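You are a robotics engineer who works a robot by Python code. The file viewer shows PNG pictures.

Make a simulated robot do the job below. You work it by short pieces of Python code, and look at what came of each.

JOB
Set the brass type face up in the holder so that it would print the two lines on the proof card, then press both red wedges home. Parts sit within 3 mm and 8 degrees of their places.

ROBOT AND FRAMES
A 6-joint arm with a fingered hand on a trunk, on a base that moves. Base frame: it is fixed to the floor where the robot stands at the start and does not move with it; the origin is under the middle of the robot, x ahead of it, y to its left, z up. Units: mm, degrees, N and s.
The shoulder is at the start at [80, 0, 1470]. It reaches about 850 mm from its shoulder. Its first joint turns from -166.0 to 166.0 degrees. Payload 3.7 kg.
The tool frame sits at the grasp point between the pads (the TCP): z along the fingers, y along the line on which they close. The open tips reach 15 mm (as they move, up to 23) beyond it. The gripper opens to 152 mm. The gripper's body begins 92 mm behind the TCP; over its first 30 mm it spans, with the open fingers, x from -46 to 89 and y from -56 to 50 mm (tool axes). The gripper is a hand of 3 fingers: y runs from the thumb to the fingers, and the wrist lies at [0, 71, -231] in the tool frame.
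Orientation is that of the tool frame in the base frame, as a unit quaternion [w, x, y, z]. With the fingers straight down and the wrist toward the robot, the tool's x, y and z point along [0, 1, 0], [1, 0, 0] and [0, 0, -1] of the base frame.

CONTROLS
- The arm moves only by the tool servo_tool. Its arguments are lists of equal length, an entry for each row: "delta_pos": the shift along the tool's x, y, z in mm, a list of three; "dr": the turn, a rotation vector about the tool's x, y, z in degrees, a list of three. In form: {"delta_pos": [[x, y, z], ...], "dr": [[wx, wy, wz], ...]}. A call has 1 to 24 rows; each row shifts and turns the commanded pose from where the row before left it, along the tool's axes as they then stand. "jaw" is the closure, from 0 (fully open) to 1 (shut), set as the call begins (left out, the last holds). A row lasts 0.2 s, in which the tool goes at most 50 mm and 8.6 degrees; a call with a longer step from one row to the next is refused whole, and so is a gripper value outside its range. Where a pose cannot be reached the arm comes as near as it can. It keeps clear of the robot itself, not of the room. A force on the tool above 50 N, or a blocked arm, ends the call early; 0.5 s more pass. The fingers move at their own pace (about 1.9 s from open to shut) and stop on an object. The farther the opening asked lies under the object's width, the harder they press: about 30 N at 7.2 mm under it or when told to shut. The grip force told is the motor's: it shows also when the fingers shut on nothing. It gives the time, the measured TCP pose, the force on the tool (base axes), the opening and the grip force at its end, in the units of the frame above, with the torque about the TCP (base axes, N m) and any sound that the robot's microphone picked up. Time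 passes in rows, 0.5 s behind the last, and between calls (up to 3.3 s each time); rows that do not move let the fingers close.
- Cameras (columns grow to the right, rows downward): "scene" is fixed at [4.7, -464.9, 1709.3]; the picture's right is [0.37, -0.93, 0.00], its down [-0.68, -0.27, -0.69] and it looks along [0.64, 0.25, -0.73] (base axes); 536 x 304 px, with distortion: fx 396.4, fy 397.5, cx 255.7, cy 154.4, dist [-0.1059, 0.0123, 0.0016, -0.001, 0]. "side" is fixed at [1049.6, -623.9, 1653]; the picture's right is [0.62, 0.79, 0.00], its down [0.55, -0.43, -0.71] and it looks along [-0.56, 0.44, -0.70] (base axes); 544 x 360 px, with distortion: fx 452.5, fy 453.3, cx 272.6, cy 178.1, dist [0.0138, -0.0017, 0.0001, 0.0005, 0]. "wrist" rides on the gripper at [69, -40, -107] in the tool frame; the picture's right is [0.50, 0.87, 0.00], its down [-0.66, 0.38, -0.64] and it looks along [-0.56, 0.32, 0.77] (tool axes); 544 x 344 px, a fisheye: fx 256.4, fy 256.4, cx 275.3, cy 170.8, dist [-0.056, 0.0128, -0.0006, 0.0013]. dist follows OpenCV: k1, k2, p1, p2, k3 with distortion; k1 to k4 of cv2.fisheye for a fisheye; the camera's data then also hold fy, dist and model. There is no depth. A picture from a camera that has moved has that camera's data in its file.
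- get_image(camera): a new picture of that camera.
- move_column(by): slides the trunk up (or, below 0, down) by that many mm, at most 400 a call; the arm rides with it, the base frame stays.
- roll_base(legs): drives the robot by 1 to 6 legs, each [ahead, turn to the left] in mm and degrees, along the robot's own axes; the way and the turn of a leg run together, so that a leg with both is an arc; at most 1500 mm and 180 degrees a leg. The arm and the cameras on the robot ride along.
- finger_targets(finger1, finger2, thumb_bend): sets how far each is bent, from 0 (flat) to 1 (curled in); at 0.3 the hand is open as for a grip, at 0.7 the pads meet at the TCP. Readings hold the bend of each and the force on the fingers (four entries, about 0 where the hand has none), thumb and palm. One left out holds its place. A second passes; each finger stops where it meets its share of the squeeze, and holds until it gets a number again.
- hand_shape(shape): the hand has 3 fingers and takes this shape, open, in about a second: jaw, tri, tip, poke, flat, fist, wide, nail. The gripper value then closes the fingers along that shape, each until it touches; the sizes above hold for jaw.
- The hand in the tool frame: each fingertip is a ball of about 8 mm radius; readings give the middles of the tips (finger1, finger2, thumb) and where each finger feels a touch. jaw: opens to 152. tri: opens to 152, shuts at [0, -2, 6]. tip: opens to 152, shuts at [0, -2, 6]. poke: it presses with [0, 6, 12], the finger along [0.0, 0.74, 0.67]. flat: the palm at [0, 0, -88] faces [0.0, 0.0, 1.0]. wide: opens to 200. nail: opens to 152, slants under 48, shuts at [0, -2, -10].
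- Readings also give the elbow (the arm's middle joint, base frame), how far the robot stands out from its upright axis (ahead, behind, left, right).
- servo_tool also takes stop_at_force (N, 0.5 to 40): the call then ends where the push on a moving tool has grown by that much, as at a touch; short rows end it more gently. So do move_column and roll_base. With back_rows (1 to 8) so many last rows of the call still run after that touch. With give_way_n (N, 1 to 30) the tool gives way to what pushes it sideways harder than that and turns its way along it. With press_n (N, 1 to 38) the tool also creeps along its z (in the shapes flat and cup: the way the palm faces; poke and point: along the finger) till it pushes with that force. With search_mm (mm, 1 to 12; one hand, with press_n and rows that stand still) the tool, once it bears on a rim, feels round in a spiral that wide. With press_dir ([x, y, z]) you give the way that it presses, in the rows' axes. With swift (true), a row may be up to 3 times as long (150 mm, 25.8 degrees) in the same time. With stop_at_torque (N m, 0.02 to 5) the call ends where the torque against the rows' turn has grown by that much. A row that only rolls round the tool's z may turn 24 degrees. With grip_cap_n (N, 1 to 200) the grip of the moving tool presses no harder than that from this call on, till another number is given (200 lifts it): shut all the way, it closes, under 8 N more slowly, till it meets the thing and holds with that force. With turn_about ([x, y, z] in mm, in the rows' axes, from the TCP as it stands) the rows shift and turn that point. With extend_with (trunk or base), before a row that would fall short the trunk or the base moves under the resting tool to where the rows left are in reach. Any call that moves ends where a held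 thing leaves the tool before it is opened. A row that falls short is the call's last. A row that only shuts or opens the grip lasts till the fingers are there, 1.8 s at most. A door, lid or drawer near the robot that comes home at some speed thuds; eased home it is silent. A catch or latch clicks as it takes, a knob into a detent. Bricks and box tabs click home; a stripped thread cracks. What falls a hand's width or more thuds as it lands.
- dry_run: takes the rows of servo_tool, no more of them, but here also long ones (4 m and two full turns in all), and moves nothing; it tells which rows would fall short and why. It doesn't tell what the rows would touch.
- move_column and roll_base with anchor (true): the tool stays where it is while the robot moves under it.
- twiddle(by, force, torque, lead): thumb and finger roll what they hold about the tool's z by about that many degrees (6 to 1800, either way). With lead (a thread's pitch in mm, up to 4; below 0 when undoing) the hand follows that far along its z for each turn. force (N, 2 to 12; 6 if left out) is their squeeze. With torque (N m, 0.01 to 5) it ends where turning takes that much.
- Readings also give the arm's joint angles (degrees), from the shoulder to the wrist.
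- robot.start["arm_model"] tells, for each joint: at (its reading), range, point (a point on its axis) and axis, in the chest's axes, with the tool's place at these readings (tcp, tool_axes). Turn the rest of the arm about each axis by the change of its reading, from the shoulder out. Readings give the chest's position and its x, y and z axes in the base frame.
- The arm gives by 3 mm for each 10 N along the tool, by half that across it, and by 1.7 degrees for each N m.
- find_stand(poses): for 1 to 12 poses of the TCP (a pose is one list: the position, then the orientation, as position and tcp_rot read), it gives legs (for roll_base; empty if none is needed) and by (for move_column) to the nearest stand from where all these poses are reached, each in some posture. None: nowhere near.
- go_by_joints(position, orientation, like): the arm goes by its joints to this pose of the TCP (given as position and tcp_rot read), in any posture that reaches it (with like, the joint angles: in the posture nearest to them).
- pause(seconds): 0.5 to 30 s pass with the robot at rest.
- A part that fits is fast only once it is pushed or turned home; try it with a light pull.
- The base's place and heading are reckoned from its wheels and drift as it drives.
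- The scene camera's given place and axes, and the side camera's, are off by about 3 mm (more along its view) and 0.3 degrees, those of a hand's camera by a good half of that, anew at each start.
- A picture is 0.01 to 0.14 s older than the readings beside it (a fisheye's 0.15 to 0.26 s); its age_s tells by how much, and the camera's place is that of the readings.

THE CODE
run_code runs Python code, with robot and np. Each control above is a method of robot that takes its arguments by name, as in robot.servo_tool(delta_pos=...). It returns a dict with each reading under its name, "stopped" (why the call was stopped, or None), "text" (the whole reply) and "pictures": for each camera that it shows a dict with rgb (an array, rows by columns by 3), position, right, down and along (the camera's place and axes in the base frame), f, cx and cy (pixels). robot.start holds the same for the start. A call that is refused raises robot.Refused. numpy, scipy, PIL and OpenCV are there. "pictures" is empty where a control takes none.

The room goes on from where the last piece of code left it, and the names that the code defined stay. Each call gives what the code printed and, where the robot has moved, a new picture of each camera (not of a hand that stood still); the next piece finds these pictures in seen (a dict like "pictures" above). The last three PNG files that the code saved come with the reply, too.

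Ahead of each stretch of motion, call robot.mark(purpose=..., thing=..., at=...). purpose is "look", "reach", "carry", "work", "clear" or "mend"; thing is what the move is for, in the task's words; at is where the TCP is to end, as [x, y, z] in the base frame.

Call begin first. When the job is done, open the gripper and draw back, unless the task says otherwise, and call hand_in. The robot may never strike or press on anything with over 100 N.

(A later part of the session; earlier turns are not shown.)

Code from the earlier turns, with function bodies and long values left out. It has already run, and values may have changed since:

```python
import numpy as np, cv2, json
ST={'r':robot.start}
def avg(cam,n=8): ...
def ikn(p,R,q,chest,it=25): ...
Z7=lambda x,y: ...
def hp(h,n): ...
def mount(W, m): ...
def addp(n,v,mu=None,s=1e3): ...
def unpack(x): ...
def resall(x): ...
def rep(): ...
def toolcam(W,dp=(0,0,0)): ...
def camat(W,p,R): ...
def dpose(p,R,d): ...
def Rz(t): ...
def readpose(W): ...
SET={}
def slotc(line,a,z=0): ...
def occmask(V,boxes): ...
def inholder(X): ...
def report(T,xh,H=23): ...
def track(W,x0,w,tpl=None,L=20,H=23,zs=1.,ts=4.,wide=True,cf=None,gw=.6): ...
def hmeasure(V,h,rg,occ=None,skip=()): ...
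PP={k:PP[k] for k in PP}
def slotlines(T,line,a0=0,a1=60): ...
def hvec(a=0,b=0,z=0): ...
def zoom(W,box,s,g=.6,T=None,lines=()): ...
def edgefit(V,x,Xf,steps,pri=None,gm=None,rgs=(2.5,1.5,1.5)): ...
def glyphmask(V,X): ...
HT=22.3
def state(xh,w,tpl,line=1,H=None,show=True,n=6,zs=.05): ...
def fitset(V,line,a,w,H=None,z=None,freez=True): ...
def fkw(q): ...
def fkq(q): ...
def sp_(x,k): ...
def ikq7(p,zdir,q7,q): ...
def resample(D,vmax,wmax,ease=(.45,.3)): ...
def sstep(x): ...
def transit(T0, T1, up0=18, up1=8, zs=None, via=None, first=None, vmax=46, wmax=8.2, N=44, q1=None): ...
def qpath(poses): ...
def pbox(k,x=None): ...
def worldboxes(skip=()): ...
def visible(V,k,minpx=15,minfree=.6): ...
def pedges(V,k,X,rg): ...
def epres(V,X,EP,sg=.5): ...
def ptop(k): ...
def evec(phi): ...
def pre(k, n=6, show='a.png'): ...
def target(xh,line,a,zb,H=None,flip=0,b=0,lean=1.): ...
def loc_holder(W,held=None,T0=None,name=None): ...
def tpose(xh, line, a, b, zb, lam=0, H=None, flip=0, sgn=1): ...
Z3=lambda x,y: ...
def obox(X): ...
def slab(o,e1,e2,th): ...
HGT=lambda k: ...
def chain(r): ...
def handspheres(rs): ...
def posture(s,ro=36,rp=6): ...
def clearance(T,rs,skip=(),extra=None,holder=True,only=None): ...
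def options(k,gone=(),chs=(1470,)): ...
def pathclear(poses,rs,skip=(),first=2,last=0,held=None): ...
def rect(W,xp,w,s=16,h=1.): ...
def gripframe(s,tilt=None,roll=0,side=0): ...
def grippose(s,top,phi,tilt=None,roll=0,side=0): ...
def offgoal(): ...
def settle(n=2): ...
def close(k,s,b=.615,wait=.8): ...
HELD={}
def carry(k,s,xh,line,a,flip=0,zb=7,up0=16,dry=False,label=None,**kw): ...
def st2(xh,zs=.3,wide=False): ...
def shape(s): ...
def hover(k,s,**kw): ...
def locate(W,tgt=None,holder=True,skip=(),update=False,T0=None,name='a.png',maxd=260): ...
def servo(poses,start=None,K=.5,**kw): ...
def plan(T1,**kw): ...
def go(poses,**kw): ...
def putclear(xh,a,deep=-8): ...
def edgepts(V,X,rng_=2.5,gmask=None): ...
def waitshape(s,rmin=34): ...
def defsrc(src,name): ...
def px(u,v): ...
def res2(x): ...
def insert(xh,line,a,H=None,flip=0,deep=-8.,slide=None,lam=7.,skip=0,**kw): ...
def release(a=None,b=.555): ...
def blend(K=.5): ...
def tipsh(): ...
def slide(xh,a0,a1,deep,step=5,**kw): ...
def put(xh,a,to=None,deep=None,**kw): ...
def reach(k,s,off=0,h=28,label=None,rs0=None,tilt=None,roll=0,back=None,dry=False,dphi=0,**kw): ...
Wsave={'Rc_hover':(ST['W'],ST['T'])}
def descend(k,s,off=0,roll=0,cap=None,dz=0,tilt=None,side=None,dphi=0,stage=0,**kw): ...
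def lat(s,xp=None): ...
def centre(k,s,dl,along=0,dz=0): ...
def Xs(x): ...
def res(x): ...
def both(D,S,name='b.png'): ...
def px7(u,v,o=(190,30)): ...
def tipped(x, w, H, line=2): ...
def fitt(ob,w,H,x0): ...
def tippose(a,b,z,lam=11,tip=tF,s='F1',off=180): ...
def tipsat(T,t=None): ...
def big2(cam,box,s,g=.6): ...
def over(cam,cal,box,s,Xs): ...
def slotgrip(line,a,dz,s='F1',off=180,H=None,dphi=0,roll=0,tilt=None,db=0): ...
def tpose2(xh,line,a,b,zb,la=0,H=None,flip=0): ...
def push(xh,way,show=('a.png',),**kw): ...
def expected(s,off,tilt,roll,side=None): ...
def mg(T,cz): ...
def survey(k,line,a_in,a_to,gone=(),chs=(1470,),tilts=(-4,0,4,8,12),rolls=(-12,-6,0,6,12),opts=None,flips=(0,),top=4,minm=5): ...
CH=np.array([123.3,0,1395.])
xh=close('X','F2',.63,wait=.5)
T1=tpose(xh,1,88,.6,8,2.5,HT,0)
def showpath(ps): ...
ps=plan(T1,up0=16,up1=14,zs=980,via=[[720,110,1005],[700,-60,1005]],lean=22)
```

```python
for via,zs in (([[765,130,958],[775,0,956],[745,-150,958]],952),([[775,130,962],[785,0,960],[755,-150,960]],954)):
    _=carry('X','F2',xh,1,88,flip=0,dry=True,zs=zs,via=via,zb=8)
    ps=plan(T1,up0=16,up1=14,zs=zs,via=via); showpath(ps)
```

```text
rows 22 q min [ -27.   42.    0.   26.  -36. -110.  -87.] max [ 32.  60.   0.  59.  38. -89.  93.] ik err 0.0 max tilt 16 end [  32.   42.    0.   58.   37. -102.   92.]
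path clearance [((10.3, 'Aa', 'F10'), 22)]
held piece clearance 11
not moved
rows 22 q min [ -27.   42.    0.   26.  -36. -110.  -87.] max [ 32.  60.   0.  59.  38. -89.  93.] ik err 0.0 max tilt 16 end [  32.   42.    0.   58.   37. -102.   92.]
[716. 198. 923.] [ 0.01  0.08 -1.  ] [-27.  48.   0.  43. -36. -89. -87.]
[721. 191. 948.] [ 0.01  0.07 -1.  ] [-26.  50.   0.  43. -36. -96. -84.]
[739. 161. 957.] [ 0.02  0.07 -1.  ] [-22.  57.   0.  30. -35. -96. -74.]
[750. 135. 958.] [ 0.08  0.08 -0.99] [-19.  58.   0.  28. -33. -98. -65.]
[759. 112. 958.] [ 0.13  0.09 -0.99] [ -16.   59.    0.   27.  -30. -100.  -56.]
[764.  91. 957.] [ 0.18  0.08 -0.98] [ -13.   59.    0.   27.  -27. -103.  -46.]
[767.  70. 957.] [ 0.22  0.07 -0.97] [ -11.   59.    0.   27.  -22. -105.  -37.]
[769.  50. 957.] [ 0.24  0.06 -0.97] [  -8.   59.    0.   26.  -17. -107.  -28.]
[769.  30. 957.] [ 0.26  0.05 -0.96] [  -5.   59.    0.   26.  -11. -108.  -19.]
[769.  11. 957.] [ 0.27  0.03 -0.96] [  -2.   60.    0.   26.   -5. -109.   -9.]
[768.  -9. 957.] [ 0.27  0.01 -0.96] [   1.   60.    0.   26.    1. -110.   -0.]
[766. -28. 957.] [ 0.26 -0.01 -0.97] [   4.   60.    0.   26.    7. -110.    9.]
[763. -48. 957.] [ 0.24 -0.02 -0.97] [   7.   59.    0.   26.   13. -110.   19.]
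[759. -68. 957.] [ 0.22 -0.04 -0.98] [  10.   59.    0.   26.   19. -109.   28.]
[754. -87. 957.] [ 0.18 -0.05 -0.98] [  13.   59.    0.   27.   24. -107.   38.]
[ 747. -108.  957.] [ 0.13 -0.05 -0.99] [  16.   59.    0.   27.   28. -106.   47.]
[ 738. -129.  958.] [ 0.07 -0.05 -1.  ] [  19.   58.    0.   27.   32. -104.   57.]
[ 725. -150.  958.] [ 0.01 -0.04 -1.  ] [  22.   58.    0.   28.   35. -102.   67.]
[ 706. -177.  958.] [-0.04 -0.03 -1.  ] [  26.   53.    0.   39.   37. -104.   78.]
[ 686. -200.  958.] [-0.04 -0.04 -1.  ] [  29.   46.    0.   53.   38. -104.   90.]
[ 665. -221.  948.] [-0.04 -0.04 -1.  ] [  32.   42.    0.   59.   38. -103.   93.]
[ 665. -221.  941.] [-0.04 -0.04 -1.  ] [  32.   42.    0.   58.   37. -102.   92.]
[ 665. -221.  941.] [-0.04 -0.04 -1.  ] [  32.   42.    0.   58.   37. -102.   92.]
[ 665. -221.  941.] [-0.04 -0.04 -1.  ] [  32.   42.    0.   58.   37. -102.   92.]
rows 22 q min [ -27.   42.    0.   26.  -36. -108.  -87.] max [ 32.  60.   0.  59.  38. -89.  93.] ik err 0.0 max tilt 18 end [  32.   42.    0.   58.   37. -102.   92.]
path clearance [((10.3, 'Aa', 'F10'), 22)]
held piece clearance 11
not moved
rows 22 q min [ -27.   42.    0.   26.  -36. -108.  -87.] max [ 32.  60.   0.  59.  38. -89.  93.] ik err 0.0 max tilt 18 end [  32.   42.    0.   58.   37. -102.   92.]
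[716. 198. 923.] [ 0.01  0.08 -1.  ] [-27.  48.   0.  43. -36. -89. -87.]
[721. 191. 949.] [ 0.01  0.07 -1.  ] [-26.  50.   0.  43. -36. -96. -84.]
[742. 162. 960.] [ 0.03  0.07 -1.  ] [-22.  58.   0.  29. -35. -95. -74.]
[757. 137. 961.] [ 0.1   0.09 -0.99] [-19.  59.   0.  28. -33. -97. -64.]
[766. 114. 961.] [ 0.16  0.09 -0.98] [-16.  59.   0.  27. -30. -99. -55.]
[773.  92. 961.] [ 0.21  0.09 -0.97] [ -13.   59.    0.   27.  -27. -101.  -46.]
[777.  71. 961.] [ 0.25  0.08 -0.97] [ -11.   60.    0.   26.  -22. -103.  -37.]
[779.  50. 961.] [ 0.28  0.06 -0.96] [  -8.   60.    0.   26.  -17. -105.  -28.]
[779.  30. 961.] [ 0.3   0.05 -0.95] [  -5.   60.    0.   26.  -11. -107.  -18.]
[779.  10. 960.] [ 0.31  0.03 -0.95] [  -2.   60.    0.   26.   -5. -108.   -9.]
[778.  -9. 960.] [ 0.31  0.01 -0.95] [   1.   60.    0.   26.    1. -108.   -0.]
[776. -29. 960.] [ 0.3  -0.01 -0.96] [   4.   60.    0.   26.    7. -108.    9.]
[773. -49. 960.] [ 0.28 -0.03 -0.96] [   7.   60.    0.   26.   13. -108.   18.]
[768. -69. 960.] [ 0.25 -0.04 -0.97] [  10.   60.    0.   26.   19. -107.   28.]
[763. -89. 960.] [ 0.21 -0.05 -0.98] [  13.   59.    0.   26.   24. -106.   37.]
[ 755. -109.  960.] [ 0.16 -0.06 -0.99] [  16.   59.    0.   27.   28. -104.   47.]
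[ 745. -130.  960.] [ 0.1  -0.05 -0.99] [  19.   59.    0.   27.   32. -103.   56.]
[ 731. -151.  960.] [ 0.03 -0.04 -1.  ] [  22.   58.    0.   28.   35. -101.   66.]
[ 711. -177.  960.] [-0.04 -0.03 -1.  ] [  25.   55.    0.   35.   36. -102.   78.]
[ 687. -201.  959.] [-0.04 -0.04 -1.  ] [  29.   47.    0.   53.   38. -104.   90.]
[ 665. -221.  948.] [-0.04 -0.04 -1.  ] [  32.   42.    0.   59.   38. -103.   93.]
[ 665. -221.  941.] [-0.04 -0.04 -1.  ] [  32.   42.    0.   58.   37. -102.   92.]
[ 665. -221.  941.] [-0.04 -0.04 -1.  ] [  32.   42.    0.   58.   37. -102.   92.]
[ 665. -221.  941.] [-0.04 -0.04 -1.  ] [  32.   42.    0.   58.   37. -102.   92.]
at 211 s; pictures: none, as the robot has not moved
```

```python
xh_g=xh.copy()
xh=carry('X','F2',xh,1,89,flip=0,zs=953,via=[[765,130,960],[775,0,958],[745,-150,960]],zb=8)
putclear(xh,89); tipsh(); L=lat('F2',xh)
```

```text
rows 22 q min [ -27.   42.    0.   26.  -36. -110.  -87.] max [ 32.  60.   0.  59.  38. -89.  93.] ik err 0.0 max tilt 16 end [  32.   42.    0.   58.   37. -102.   93.]
path clearance [((11.0, 'Aa', 'F10'), 22)]
held piece clearance 12
forces [2.2, 4.1, 0.1, 0.0, 3.3, 0.0] tips [[7.6, 4.1, 5.9], [-25.0, 13.8, 8.1], [0.0, -8.4, 6.4]] None
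loc 378 med px 0.23 shift [-1.92  0.19  0.53 -0.06  0.1  -0.07]
tool [ 661.19 -219.37  939.14] yaw -116.68 off cmd [-3.59  0.38 -1.92] [ 0.33  0.13 -0.17]
in hand [-8.13  6.62  2.2  28.82  4.15  4.36] e 0.19 far foot [89.07  7.61  6.72] near foot [ 89.27 -12.06   5.66]
top a,b,z [89.32 -3.42 28.46] bottom [89.17 -2.22  6.19] heading -0.6 lean a 0.4 b -3.1
clear at 89 shut [(3.0, 'Aa', 'F10'), (7.3, '0', 'F20')] open [(0.3, '0', 'F20'), (2.2, '2a', 'F20')]
tips [[83.6, 11.3, 24.2], [91.2, -21.9, 23.4], [98.2, 10.8, 23.3]]
tips in the piece frame (along, across, up) [[14.6, -5.5, -5.1], [-18.7, 1.7, -4.1], [13.9, 9.1, -5.9]] single across 1.71 pair across 1.81
at 217 s; pictures: scene, wrist, side, a.png
```

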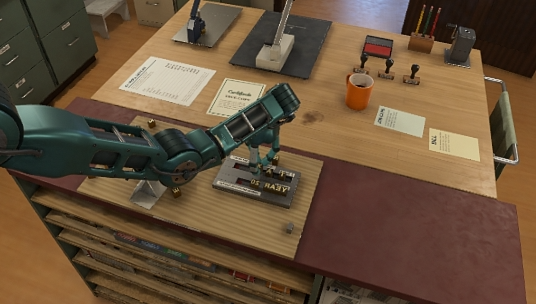

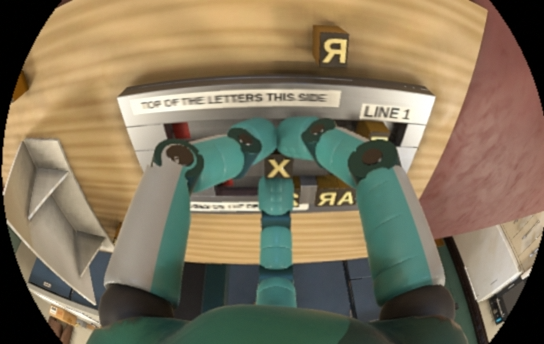

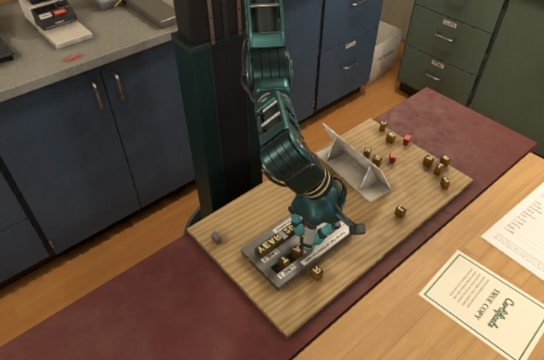

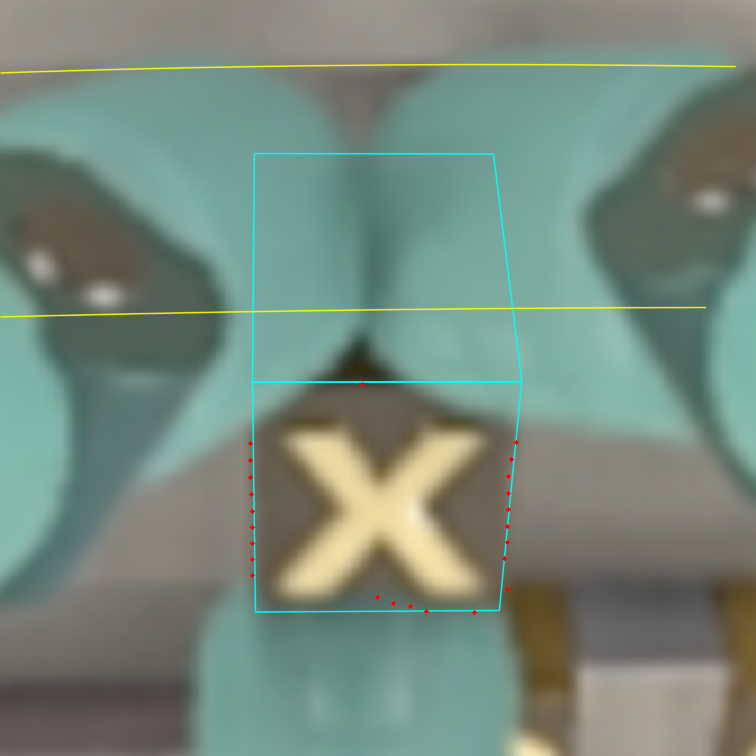

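```python
xh=(xh+xh_g)/2; xh0=xh.copy()
xh=put(xh0,89,deep=-7.2)
```

```text
deep -7.2
F [-0.2, 0.0, -0.6] [2.6, 4.3, 0.0, 0.0, 4.1, 0.0] None
loc 271 med px 0.25 shift [-1.1  -0.22  0.52 -0.09 -0.08  0.36]
tool [ 665.69 -220.91  925.44] yaw -115.76 off cmd [ 0.94 -1.32  0.13] [-0.15  0.05  0.39]
in hand [-7.79  6.6   2.03 28.55  4.31  6.03] e 0.13 far foot [86.84 11.84 -6.55] near foot [86.84 -7.85 -7.18]
top a,b,z [87.29  1.28 15.42] bottom [86.84  2.   -6.87] heading 0.0 lean a 1.2 b -1.8
tips [[81.9, 15.6, 10.3], [89.0, -17.8, 11.1], [96.5, 14.8, 9.4]]
at 219 s; pictures: scene, wrist, side, a.png
```

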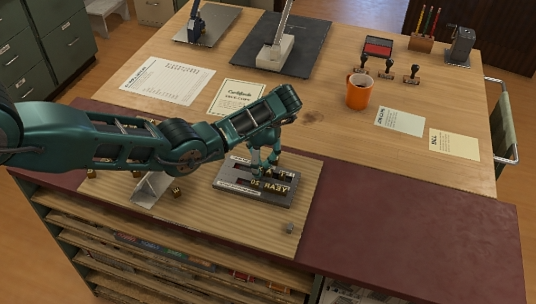

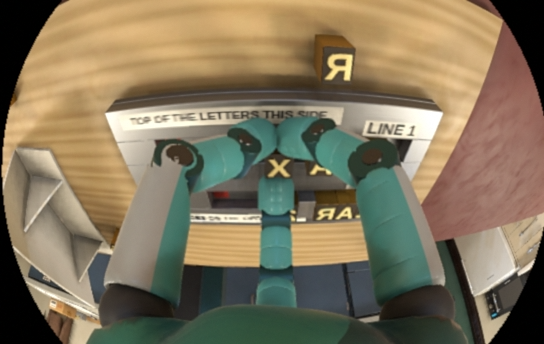

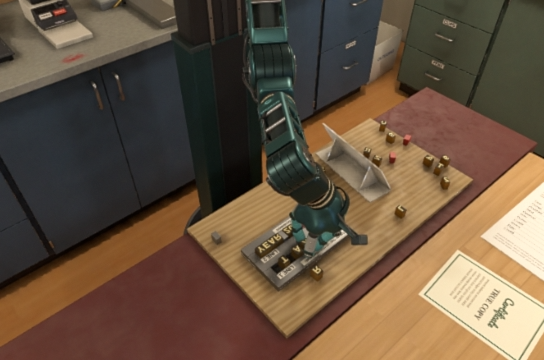

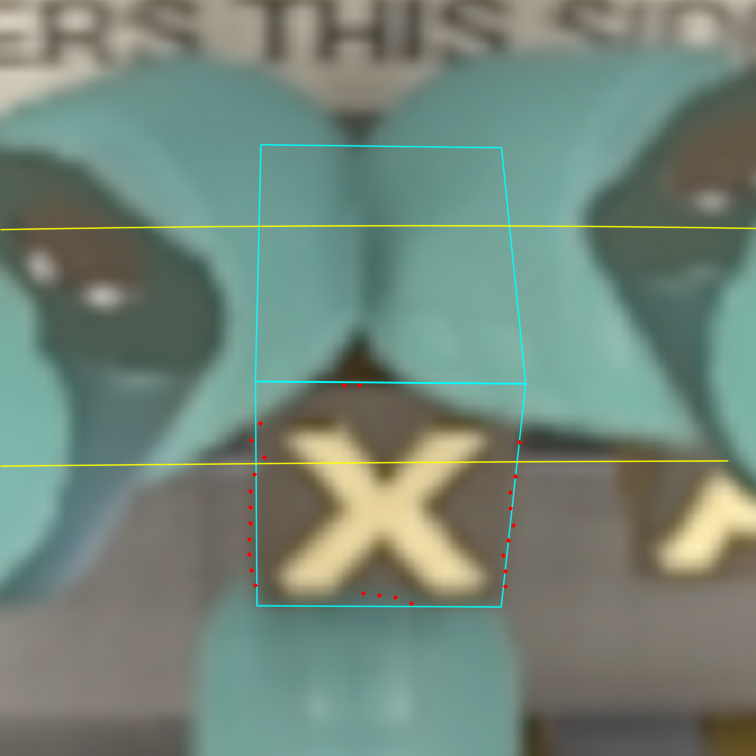

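```python
xh=push(xh0,[(84.5,.5,-6.9,2.5),(80,.5,-6.6,5),(76,.5,-6.6,5.5),(72,.5,-6.6,6),(68,.5,-6.6,6)])
S=avg('scene',12); D=avg('side',12); both(D,S,'c.png')
```

```text
pushed F [0.0, 0.2, -0.4] [2.5, 4.5, 0.0, 0.0, 3.6, 0.0] None
loc 346 med px 0.28 shift [-1.41  0.08 -0.23  0.15  0.03 -0.02]
tool [ 666.33 -238.94  925.97] yaw -116.90 off cmd [-0.   -0.86  0.37] [ 0.64 -0.09 -0.44]
in hand [-7.93  6.67  2.24 29.29  4.61  5.03] e 0.21 far foot [67.09 11.18 -6.07] near foot [67.11 -8.51 -6.49]
top a,b,z [69.29  0.85 15.91] bottom [67.1   1.33 -6.28] heading -0.0 lean a 5.6 b -1.2
tips [[63.3, 15.2, 11.6], [70.9, -18.0, 11.6], [77.8, 14.7, 9.3]]
at 221 s; pictures: scene, wrist, side, a.png, b.png, c.png
```

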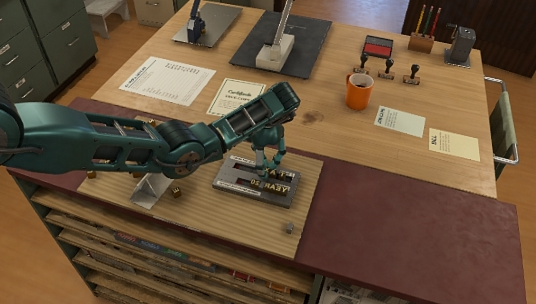

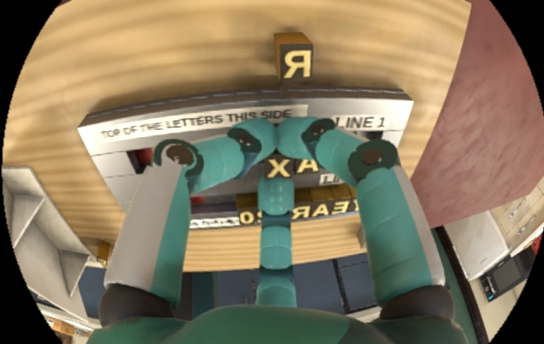

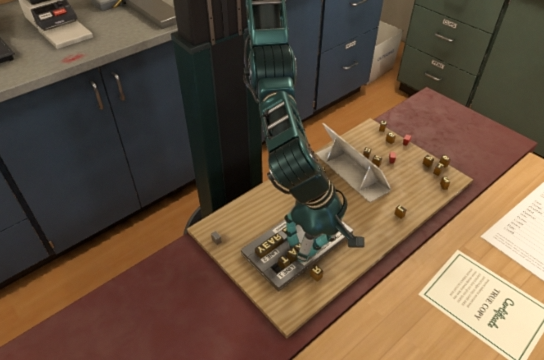

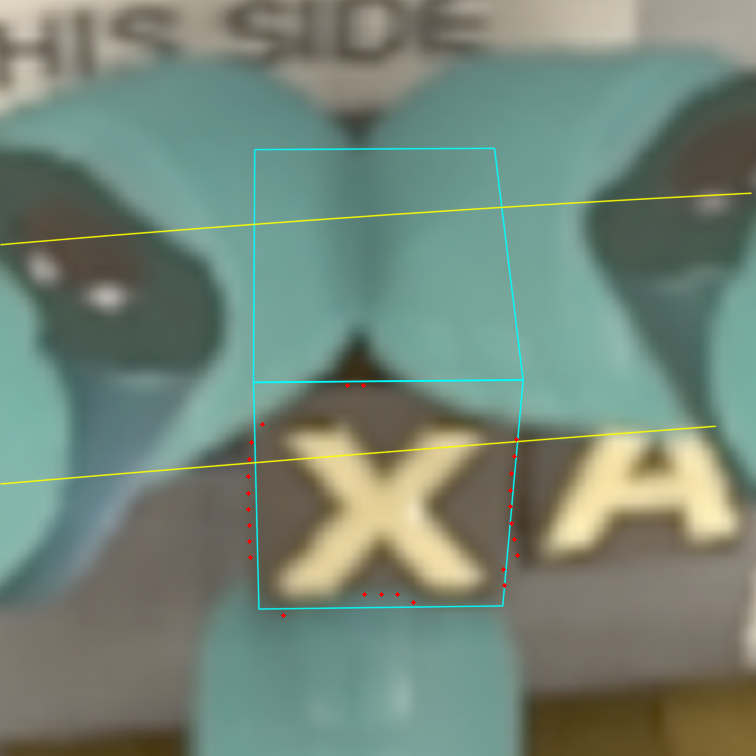

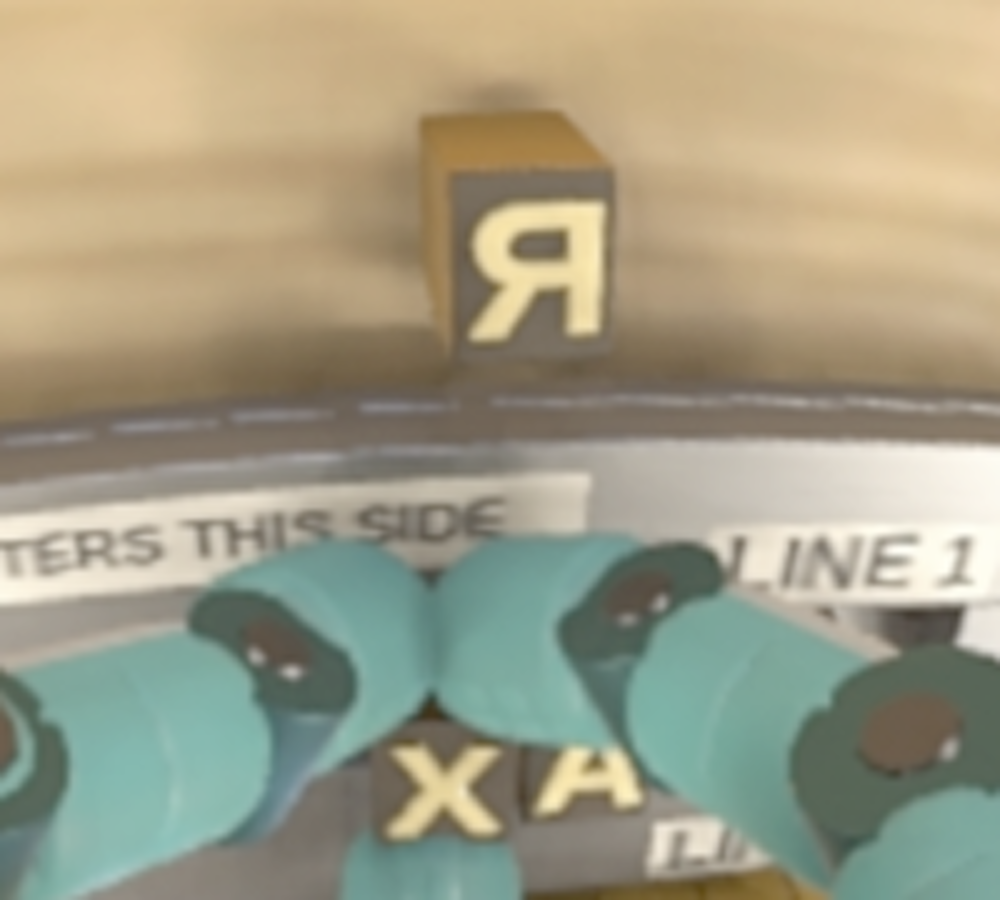

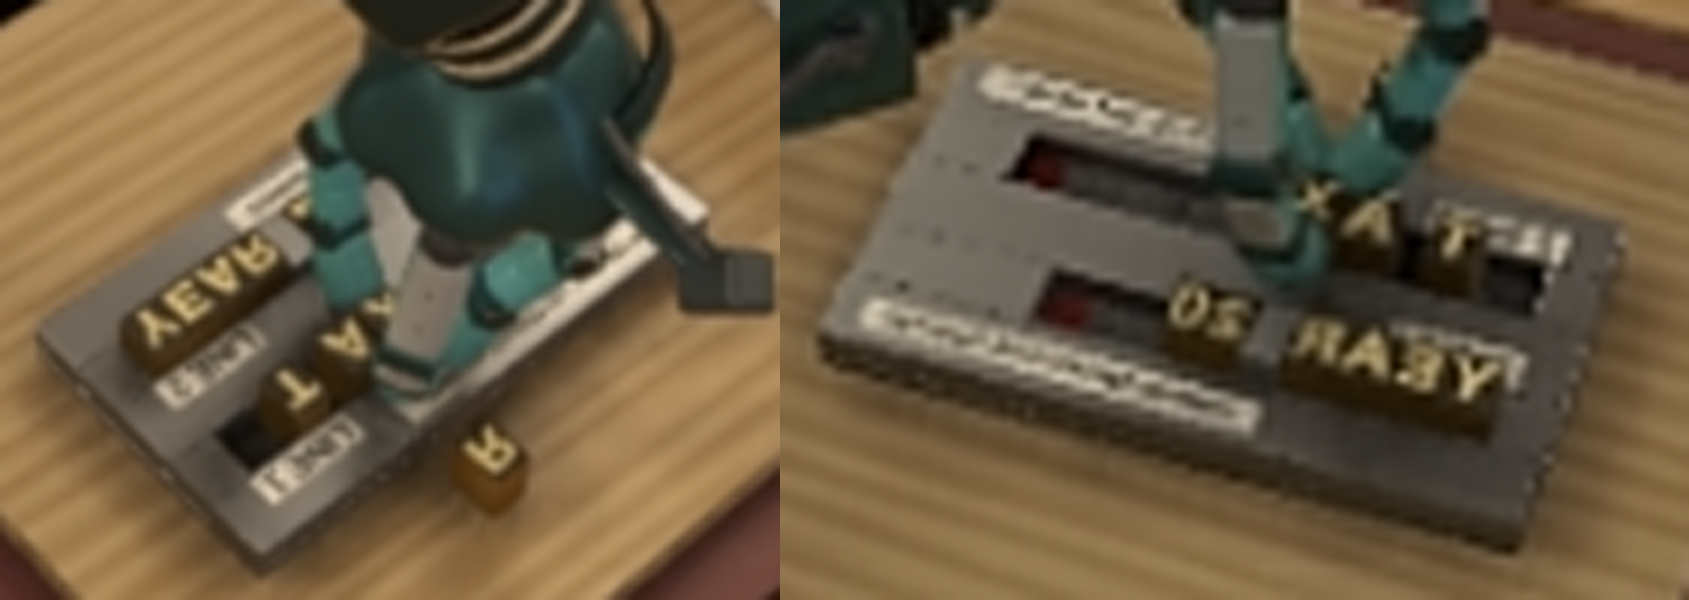

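```python
Wsave['Ra_view']=(ST['W'],ST['T'])
xh=push(xh0,[(a,.3,-6.6,6.5) for a in (63.5,59,54.5,50,45.5,41.5,38.5)]+[(36.7,.3,-6.8,5)])
S=avg('scene',12); D=avg('side',12); both(D,S,'c.png')
```

```text
pushed F [2.3, 1.7, -0.1] [3.1, 4.2, 0.1, 0.1, 4.4, 0.1] None
loc 305 med px 0.26 shift [-1.32 -1.66 -0.14  0.14  0.1  -0.05]
tool [ 667.56 -271.06  926.13] yaw -116.65 off cmd [-0.08 -1.3   0.66] [-0.23 -0.22 -0.18]
in hand [-7.8   6.34  2.24 30.24  6.25  2.98] e 0.12 far foot [36.28 10.82 -6.21] near foot [35.96 -8.87 -6.32]
top a,b,z [37.32  0.83 16.  ] bottom [36.12  0.97 -6.27] heading 0.9 lean a 3.1 b -0.4
tips [[31.7, 14.8, 11.4], [38.7, -18.3, 11.7], [45.7, 14.4, 9.5]]
at 223 s; pictures: scene, wrist, side, a.png, b.png, c.png
```

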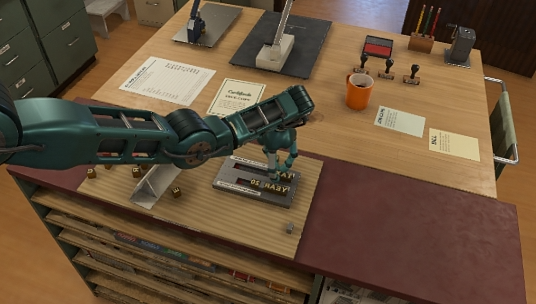

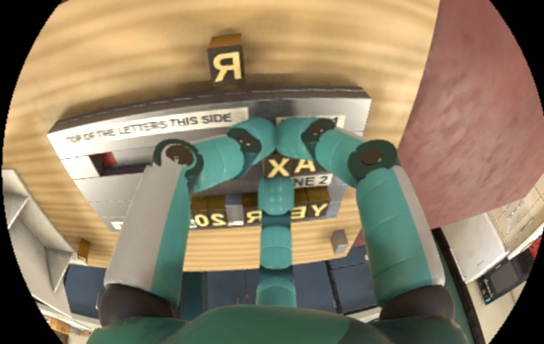

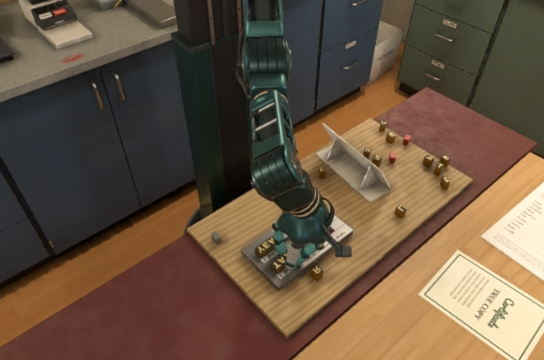

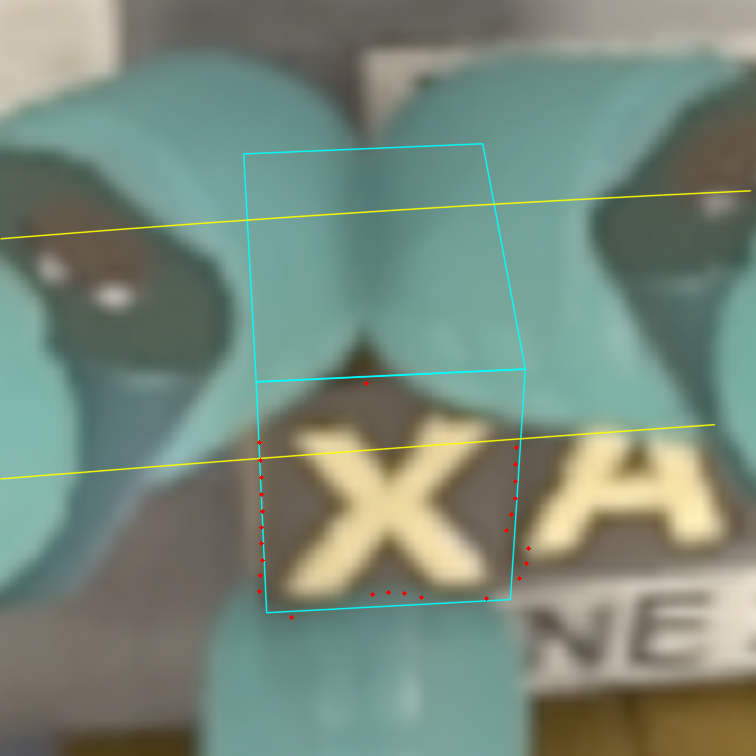

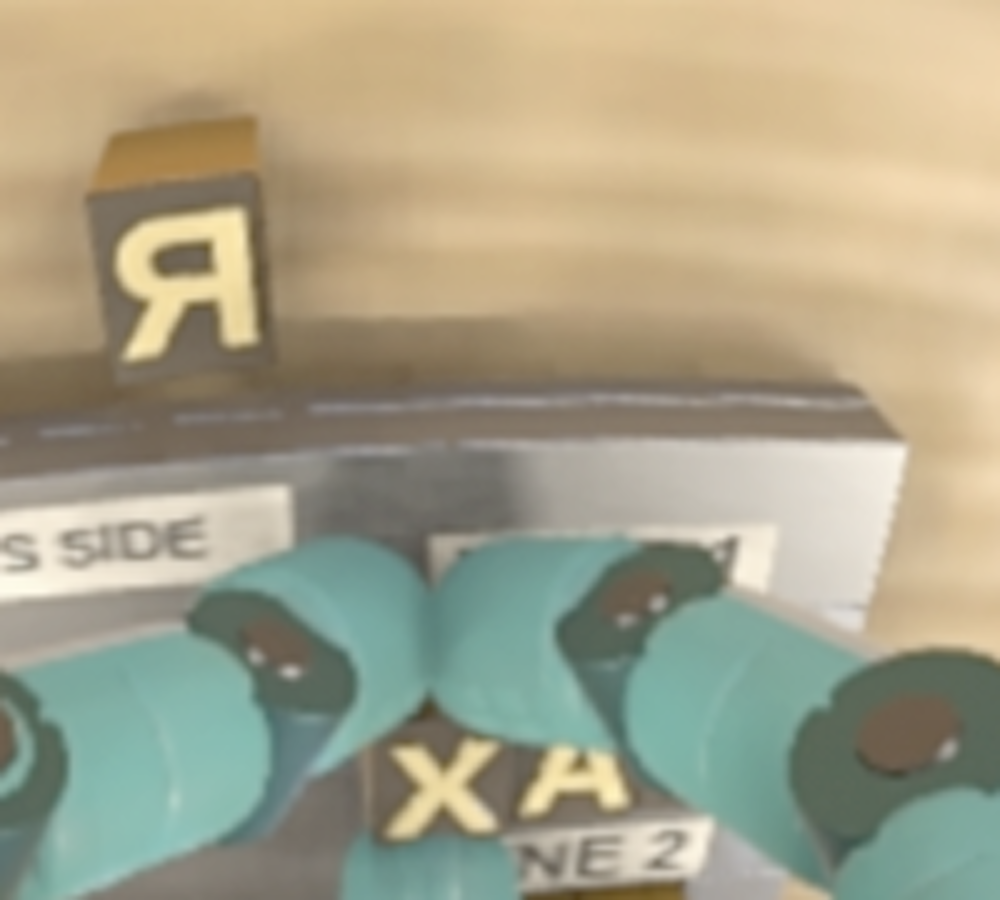

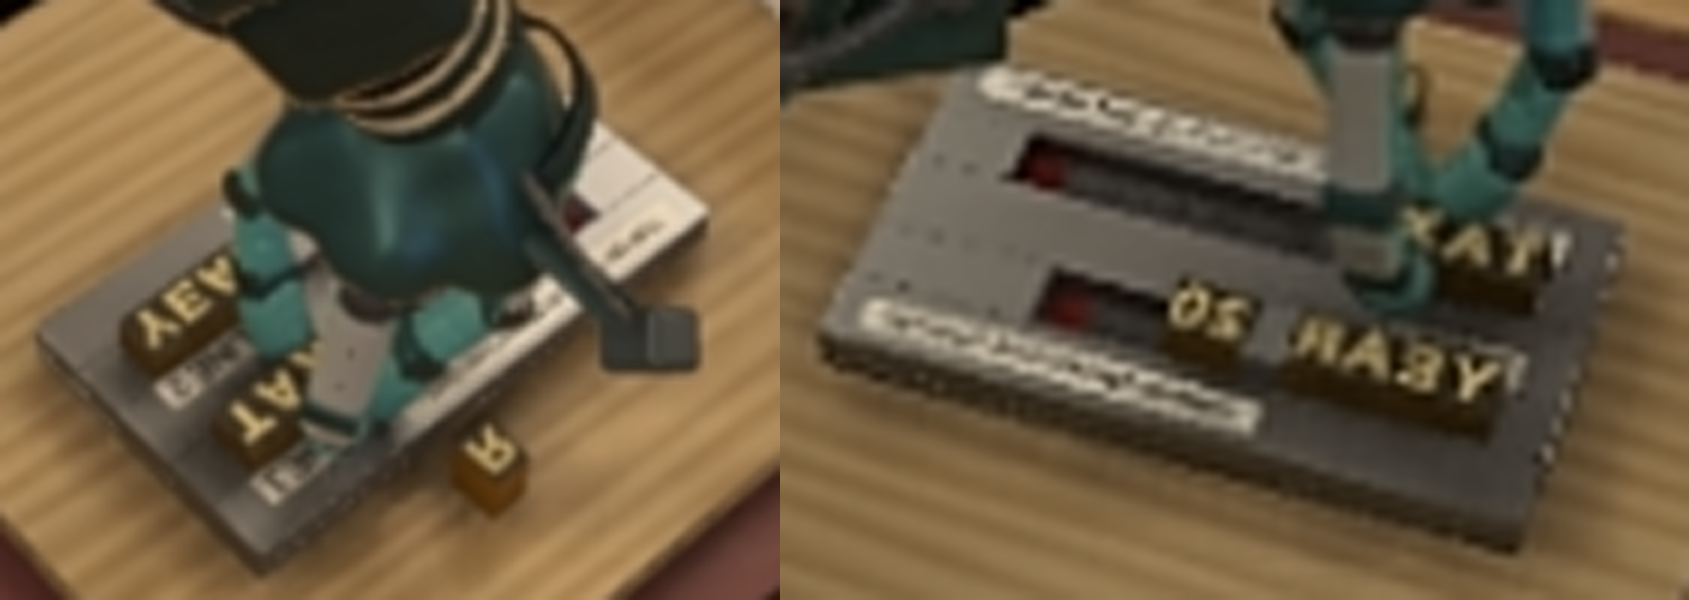

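```python
release(36.8,b=.572); SET['Ta']=(1,7.); SET['Aa']=(1,21.5)
xe=expected('T',0,4,0); HELD.update(k='sp2',s='T',line=1,flip=0); print(xe)
for a in (64,50.6): putclear(xe,a,-4.5)
ps=reach('sp2','T',0,rs0=posture('F2',33),back=ST['back'],zs=960,dry=True,label='space')
```

```text
released [0.1, 0.4, 0.0, 0.0, 1.8, 0.0] [[7.3, 3.7, 6.8], [-27.1, 16.1, 7.5], [0.2, -8.0, 6.9]] [0.8, 0.6, 0.5] []
[  0.8 -13.    2.5  90.   -4.    0. ]
clear at 64 shut [(3.9, 'X', 'F10'), (7.4, '0', 'F20')] open [(3.9, 'X', 'F10'), (7.4, '0', 'F20')]
clear at 50.6 shut [(-2.7, 'X', 'F10'), (5.5, 'Aa', 'F10')] open [(-2.7, 'X', 'F10'), (5.5, 'Aa', 'F10')]
rows 11 q min [  34.   22.    0.   40.   31. -103.   85.] max [ 59.  50.   0.  93.  37. -89. 128.] ik err 0.0 max tilt 9 end [ 59.  22.   0.  92.  37. -89. 127.]
path clearance [((14.3, 'sp2', 'T0'), 12)]
not moved
at 224 s; pictures: scene, wrist, side
```

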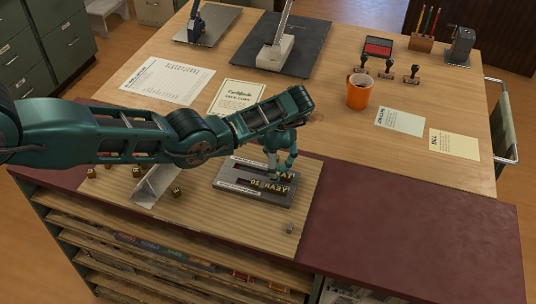

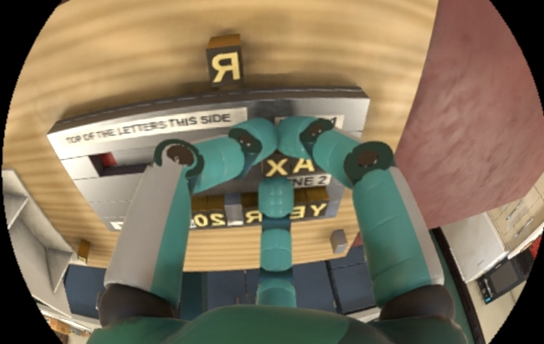

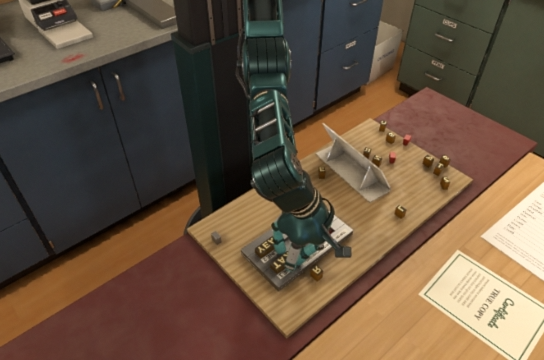

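```python
ps=reach('sp2','T',0,rs0=posture('F2',33),back=hvec(.5,.8,0),zs=960,label='space')
hover('sp2','T')
S=avg('scene',12); D=avg('side',12); both(D,S,'c.png')
```

```text
rows 11 q min [  34.   22.    0.   41.   31. -103.   85.] max [ 59.  50.   0.  93.  37. -89. 128.] ik err 0.0 max tilt 9 end [ 59.  22.   0.  92.  37. -89. 127.]
path clearance [((14.3, 'sp2', 'T0'), 12)]
t 225.7 pos [661.6, -276.3, 953.7] yaw -120.0 z [-0.09 -0.12 -0.99] F [0.6, 0.1, -0.1] w 0.4 ff 0.1 stop stopped in row 5: the held thing left the tool; the commanded pose is now the measured one
   q [35.0, 47.2, 0.0, 51.5, 31.9, -100.6, 90.8] tips [[8.3, 5.1, 6.0], [-28.3, 16.5, 7.5], [0.8, -8.0, 6.0]] bend [0.69, 0.57, 0.7] [0.0, 0.0, 0.1, 0.0, 0.0, 0.1]
tips [[6.9, 3.6, 6.0], [-8.2, 5.8, 6.9], [-0.5, -37.0, 6.1]]
shift [-1.34 -0.96  0.38  0.15 -0.05  0.07] holder pts 293
   Ra [ 712.33 -247.36    5.26] moved [ 0.4 -0.1 -0.2] n 59 e 0.06
   sp2 [ 518.8  -352.6     2.15] moved [-0.5  0.4  0.4] n 39 e 0.15
tool [ 658.81 -276.4   954.15] yaw -119.89 off cmd [153.68  77.07  11.87] [-5.99 11.39 58.06]
at 228 s; pictures: scene, wrist, side, a.png, c.png
```

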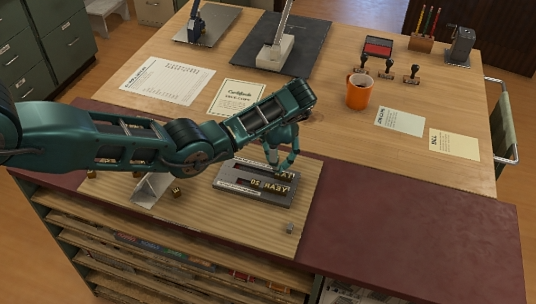

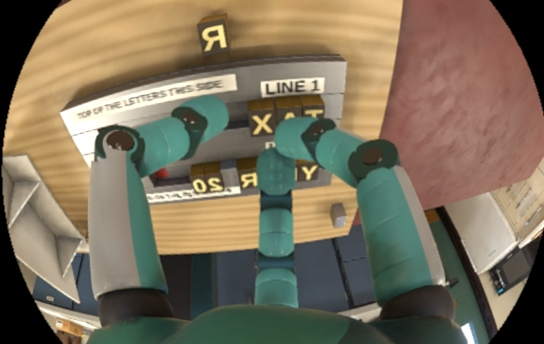

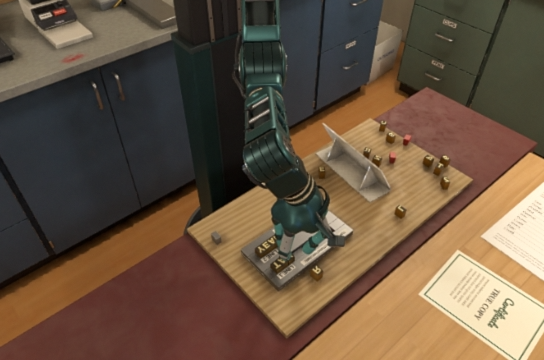

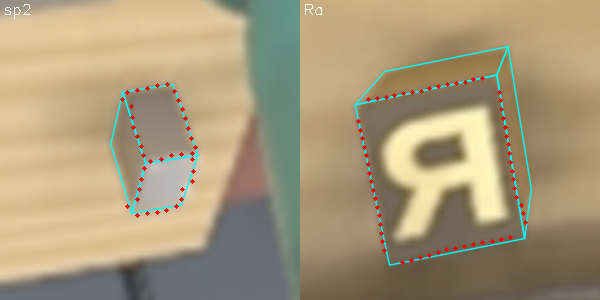

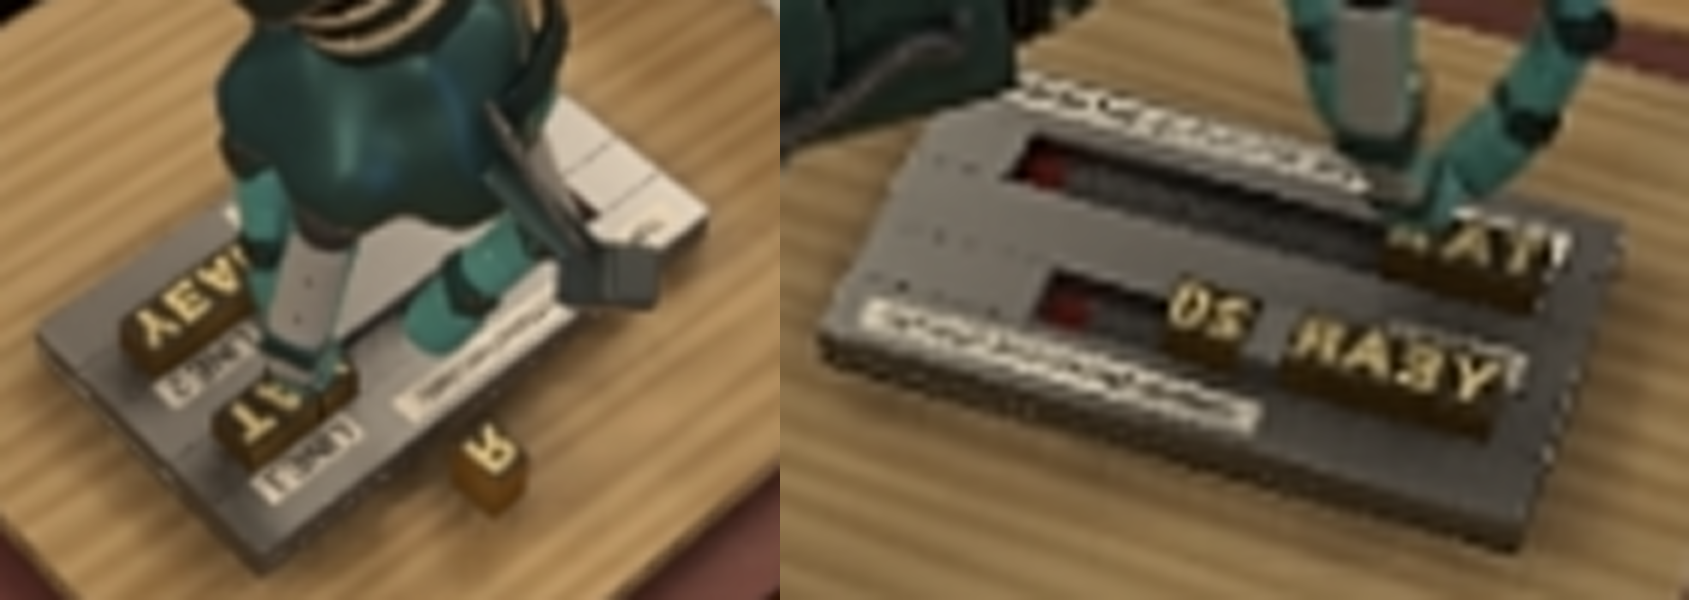

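```python
print(ST['reset']); PP['sp2']=[519.3,-352.6,1.]; PP['Ra']=[712.2,-247.35,5.3]
ps=reach('sp2','T',0,zs=955,up0=2,label='space')
hover('sp2','T')
```

```text
True
rows 10 q min [  36.   22.    0.   56.   33. -103.   93.] max [ 59.  45.   0.  93.  37. -89. 129.] ik err 0.0 max tilt 8 end [ 59.  22.   0.  92.  37. -89. 128.]
path clearance [((14.7, 'sp2', 'F20'), 10)]
t 230.6 pos [505.5, -352.7, 942.9] yaw -179.3 z [ 0.07 -0.01 -1.  ] F [0.0, -0.3, 0.1] w 26.3 ff 0.0 stop None
   q [58.5, 21.8, 0.0, 92.7, 36.6, -88.3, 128.4] tips [[6.9, 3.6, 6.0], [-8.2, 5.8, 6.9], [-0.5, -37.0, 6.1]] bend [0.7, 0.69, 0.55] [0.0, 0.0, 0.0, 0.0, 0.1, 0.0]
tips [[6.9, 3.6, 6.0], [-8.2, 5.8, 6.9], [-0.5, -37.0, 6.1]]
shift [ 0.62  1.17  0.39  0.11 -0.04 -0.09] holder pts 182
   sp2 [ 519.53 -352.66    1.17] moved [ 0.2 -0.1  0.2] n 72 e 0.14
tool [ 506.25 -351.02  942.48] yaw -179.22 off cmd [1.09 1.82 0.2 ] [-0.3  -0.32 -0.24]
at 231 s; pictures: scene, wrist, side, a.png
```

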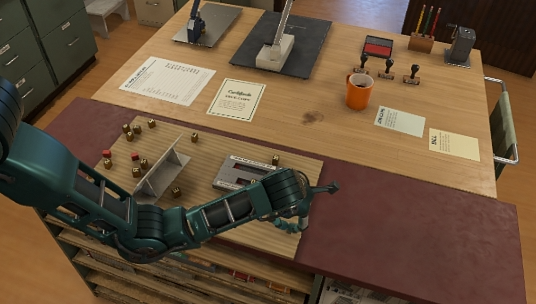

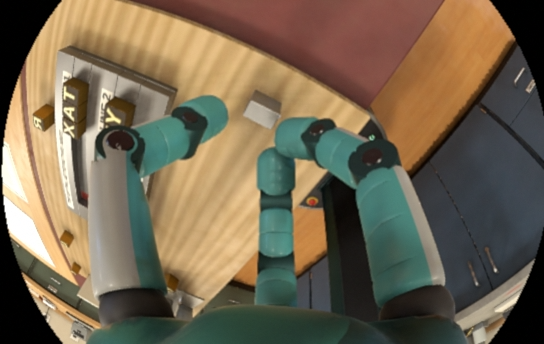

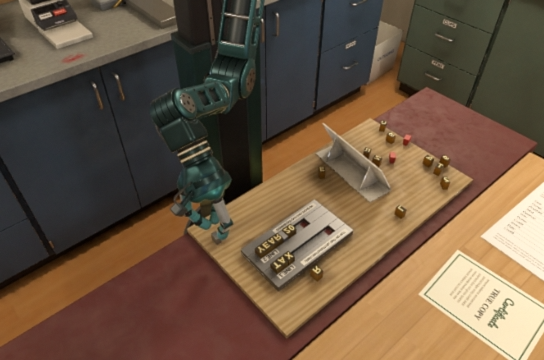

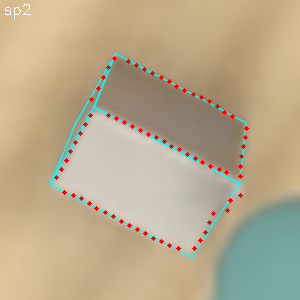

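```python
r=descend('sp2','T',0,dz=1.); print(r['stopped'],r['finger forces'])
pre('sp2'); offgoal(); L=lat('T')
```

```text
None [0.0, 0.0, 0.0, 0.0, 0.1, 0.1]
shift [-0.69 -1.32  0.81  0.11 -0.1  -0.09] holder pts 172
   sp2 [ 519.68 -352.66    1.65] moved [0.1 0.  0.5] n 82 e 0.07
tool [ 504.69 -353.47  916.08] yaw -178.92 off cmd [-0.69 -1.32  0.81] [ 0.11 -0.1  -0.09]
in tool [ -0.52 -14.74   4.39  90.77  -4.11   0.11] e 0.08 82
hand off its goal: toward single -0.71, across 1.31, up 0.81
tips in the piece frame (along, across, up) [[-18.3, -7.2, -2.9], [-20.2, 8.0, -4.0], [22.3, -0.3, -0.1]] single across -0.32 pair across 0.40
at 233 s; pictures: scene, wrist, side, a.png
```

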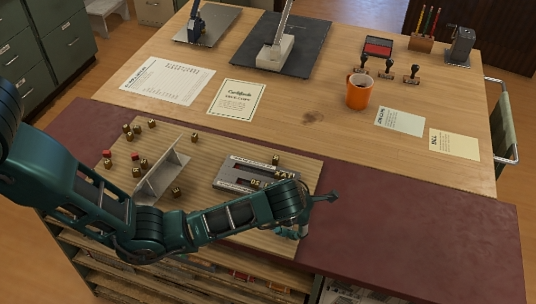

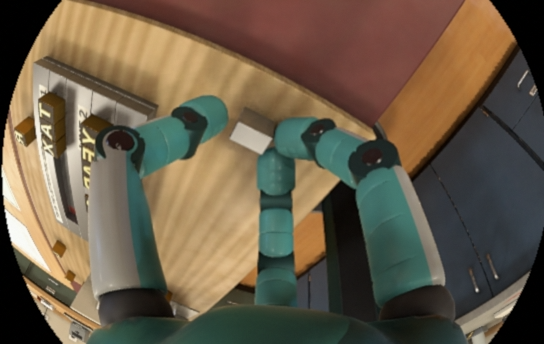

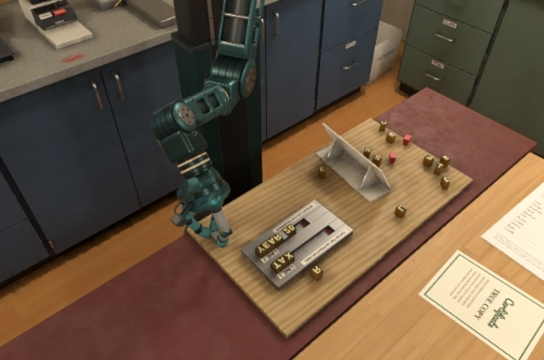

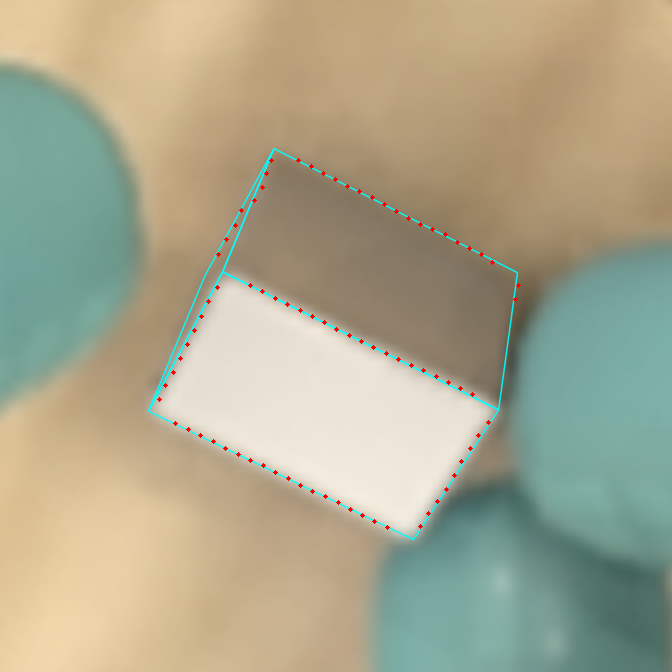

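```python
xh=close('sp2','T',.615,wait=.8); L=lat('T',xh)
_=carry('sp2','T',xh,1,62,flip=0,dry=True,zs=958,zb=8,label='space')
putclear(xh,62,-5.5)
```

```text
forces [2.0, 5.3, 0.0, 0.0, 6.4, 0.1] tips [[7.7, 3.1, 6.8], [-8.9, 5.3, 7.4], [-0.1, -25.5, 6.1]] touch [[2.1, 1.2, 7.0], [-8.9, -1.2, 7.1], [-0.8, -19.4, 5.8]]
in hand [ -1.47 -13.01   4.42  84.1   -5.43   2.54] g 0.00 e 0.05 55
tips in the piece frame (along, across, up) [[-14.8, -10.6, -4.3], [-18.6, 5.7, -4.4], [12.7, -0.0, -0.5]] single across -0.02 pair across -2.44
rows 7 q min [ 39.  21.   0.  84.  36. -90. 126.] max [ 59.  26.   0.  94.  37. -77. 137.] ik err 0.0 max tilt 8 end [ 39.  26.   0.  84.  36. -77. 135.]
path clearance [((5.2, 'X', 'F10'), 7)]
held piece clearance 8
not moved
clear at 62 shut [(-0.6, 'X', 'F10'), (6.5, '2a', 'F20')] open [(-0.6, 'X', 'F10'), (6.5, '2a', 'F20')]
at 235 s; pictures: scene, wrist, side, a.png
```

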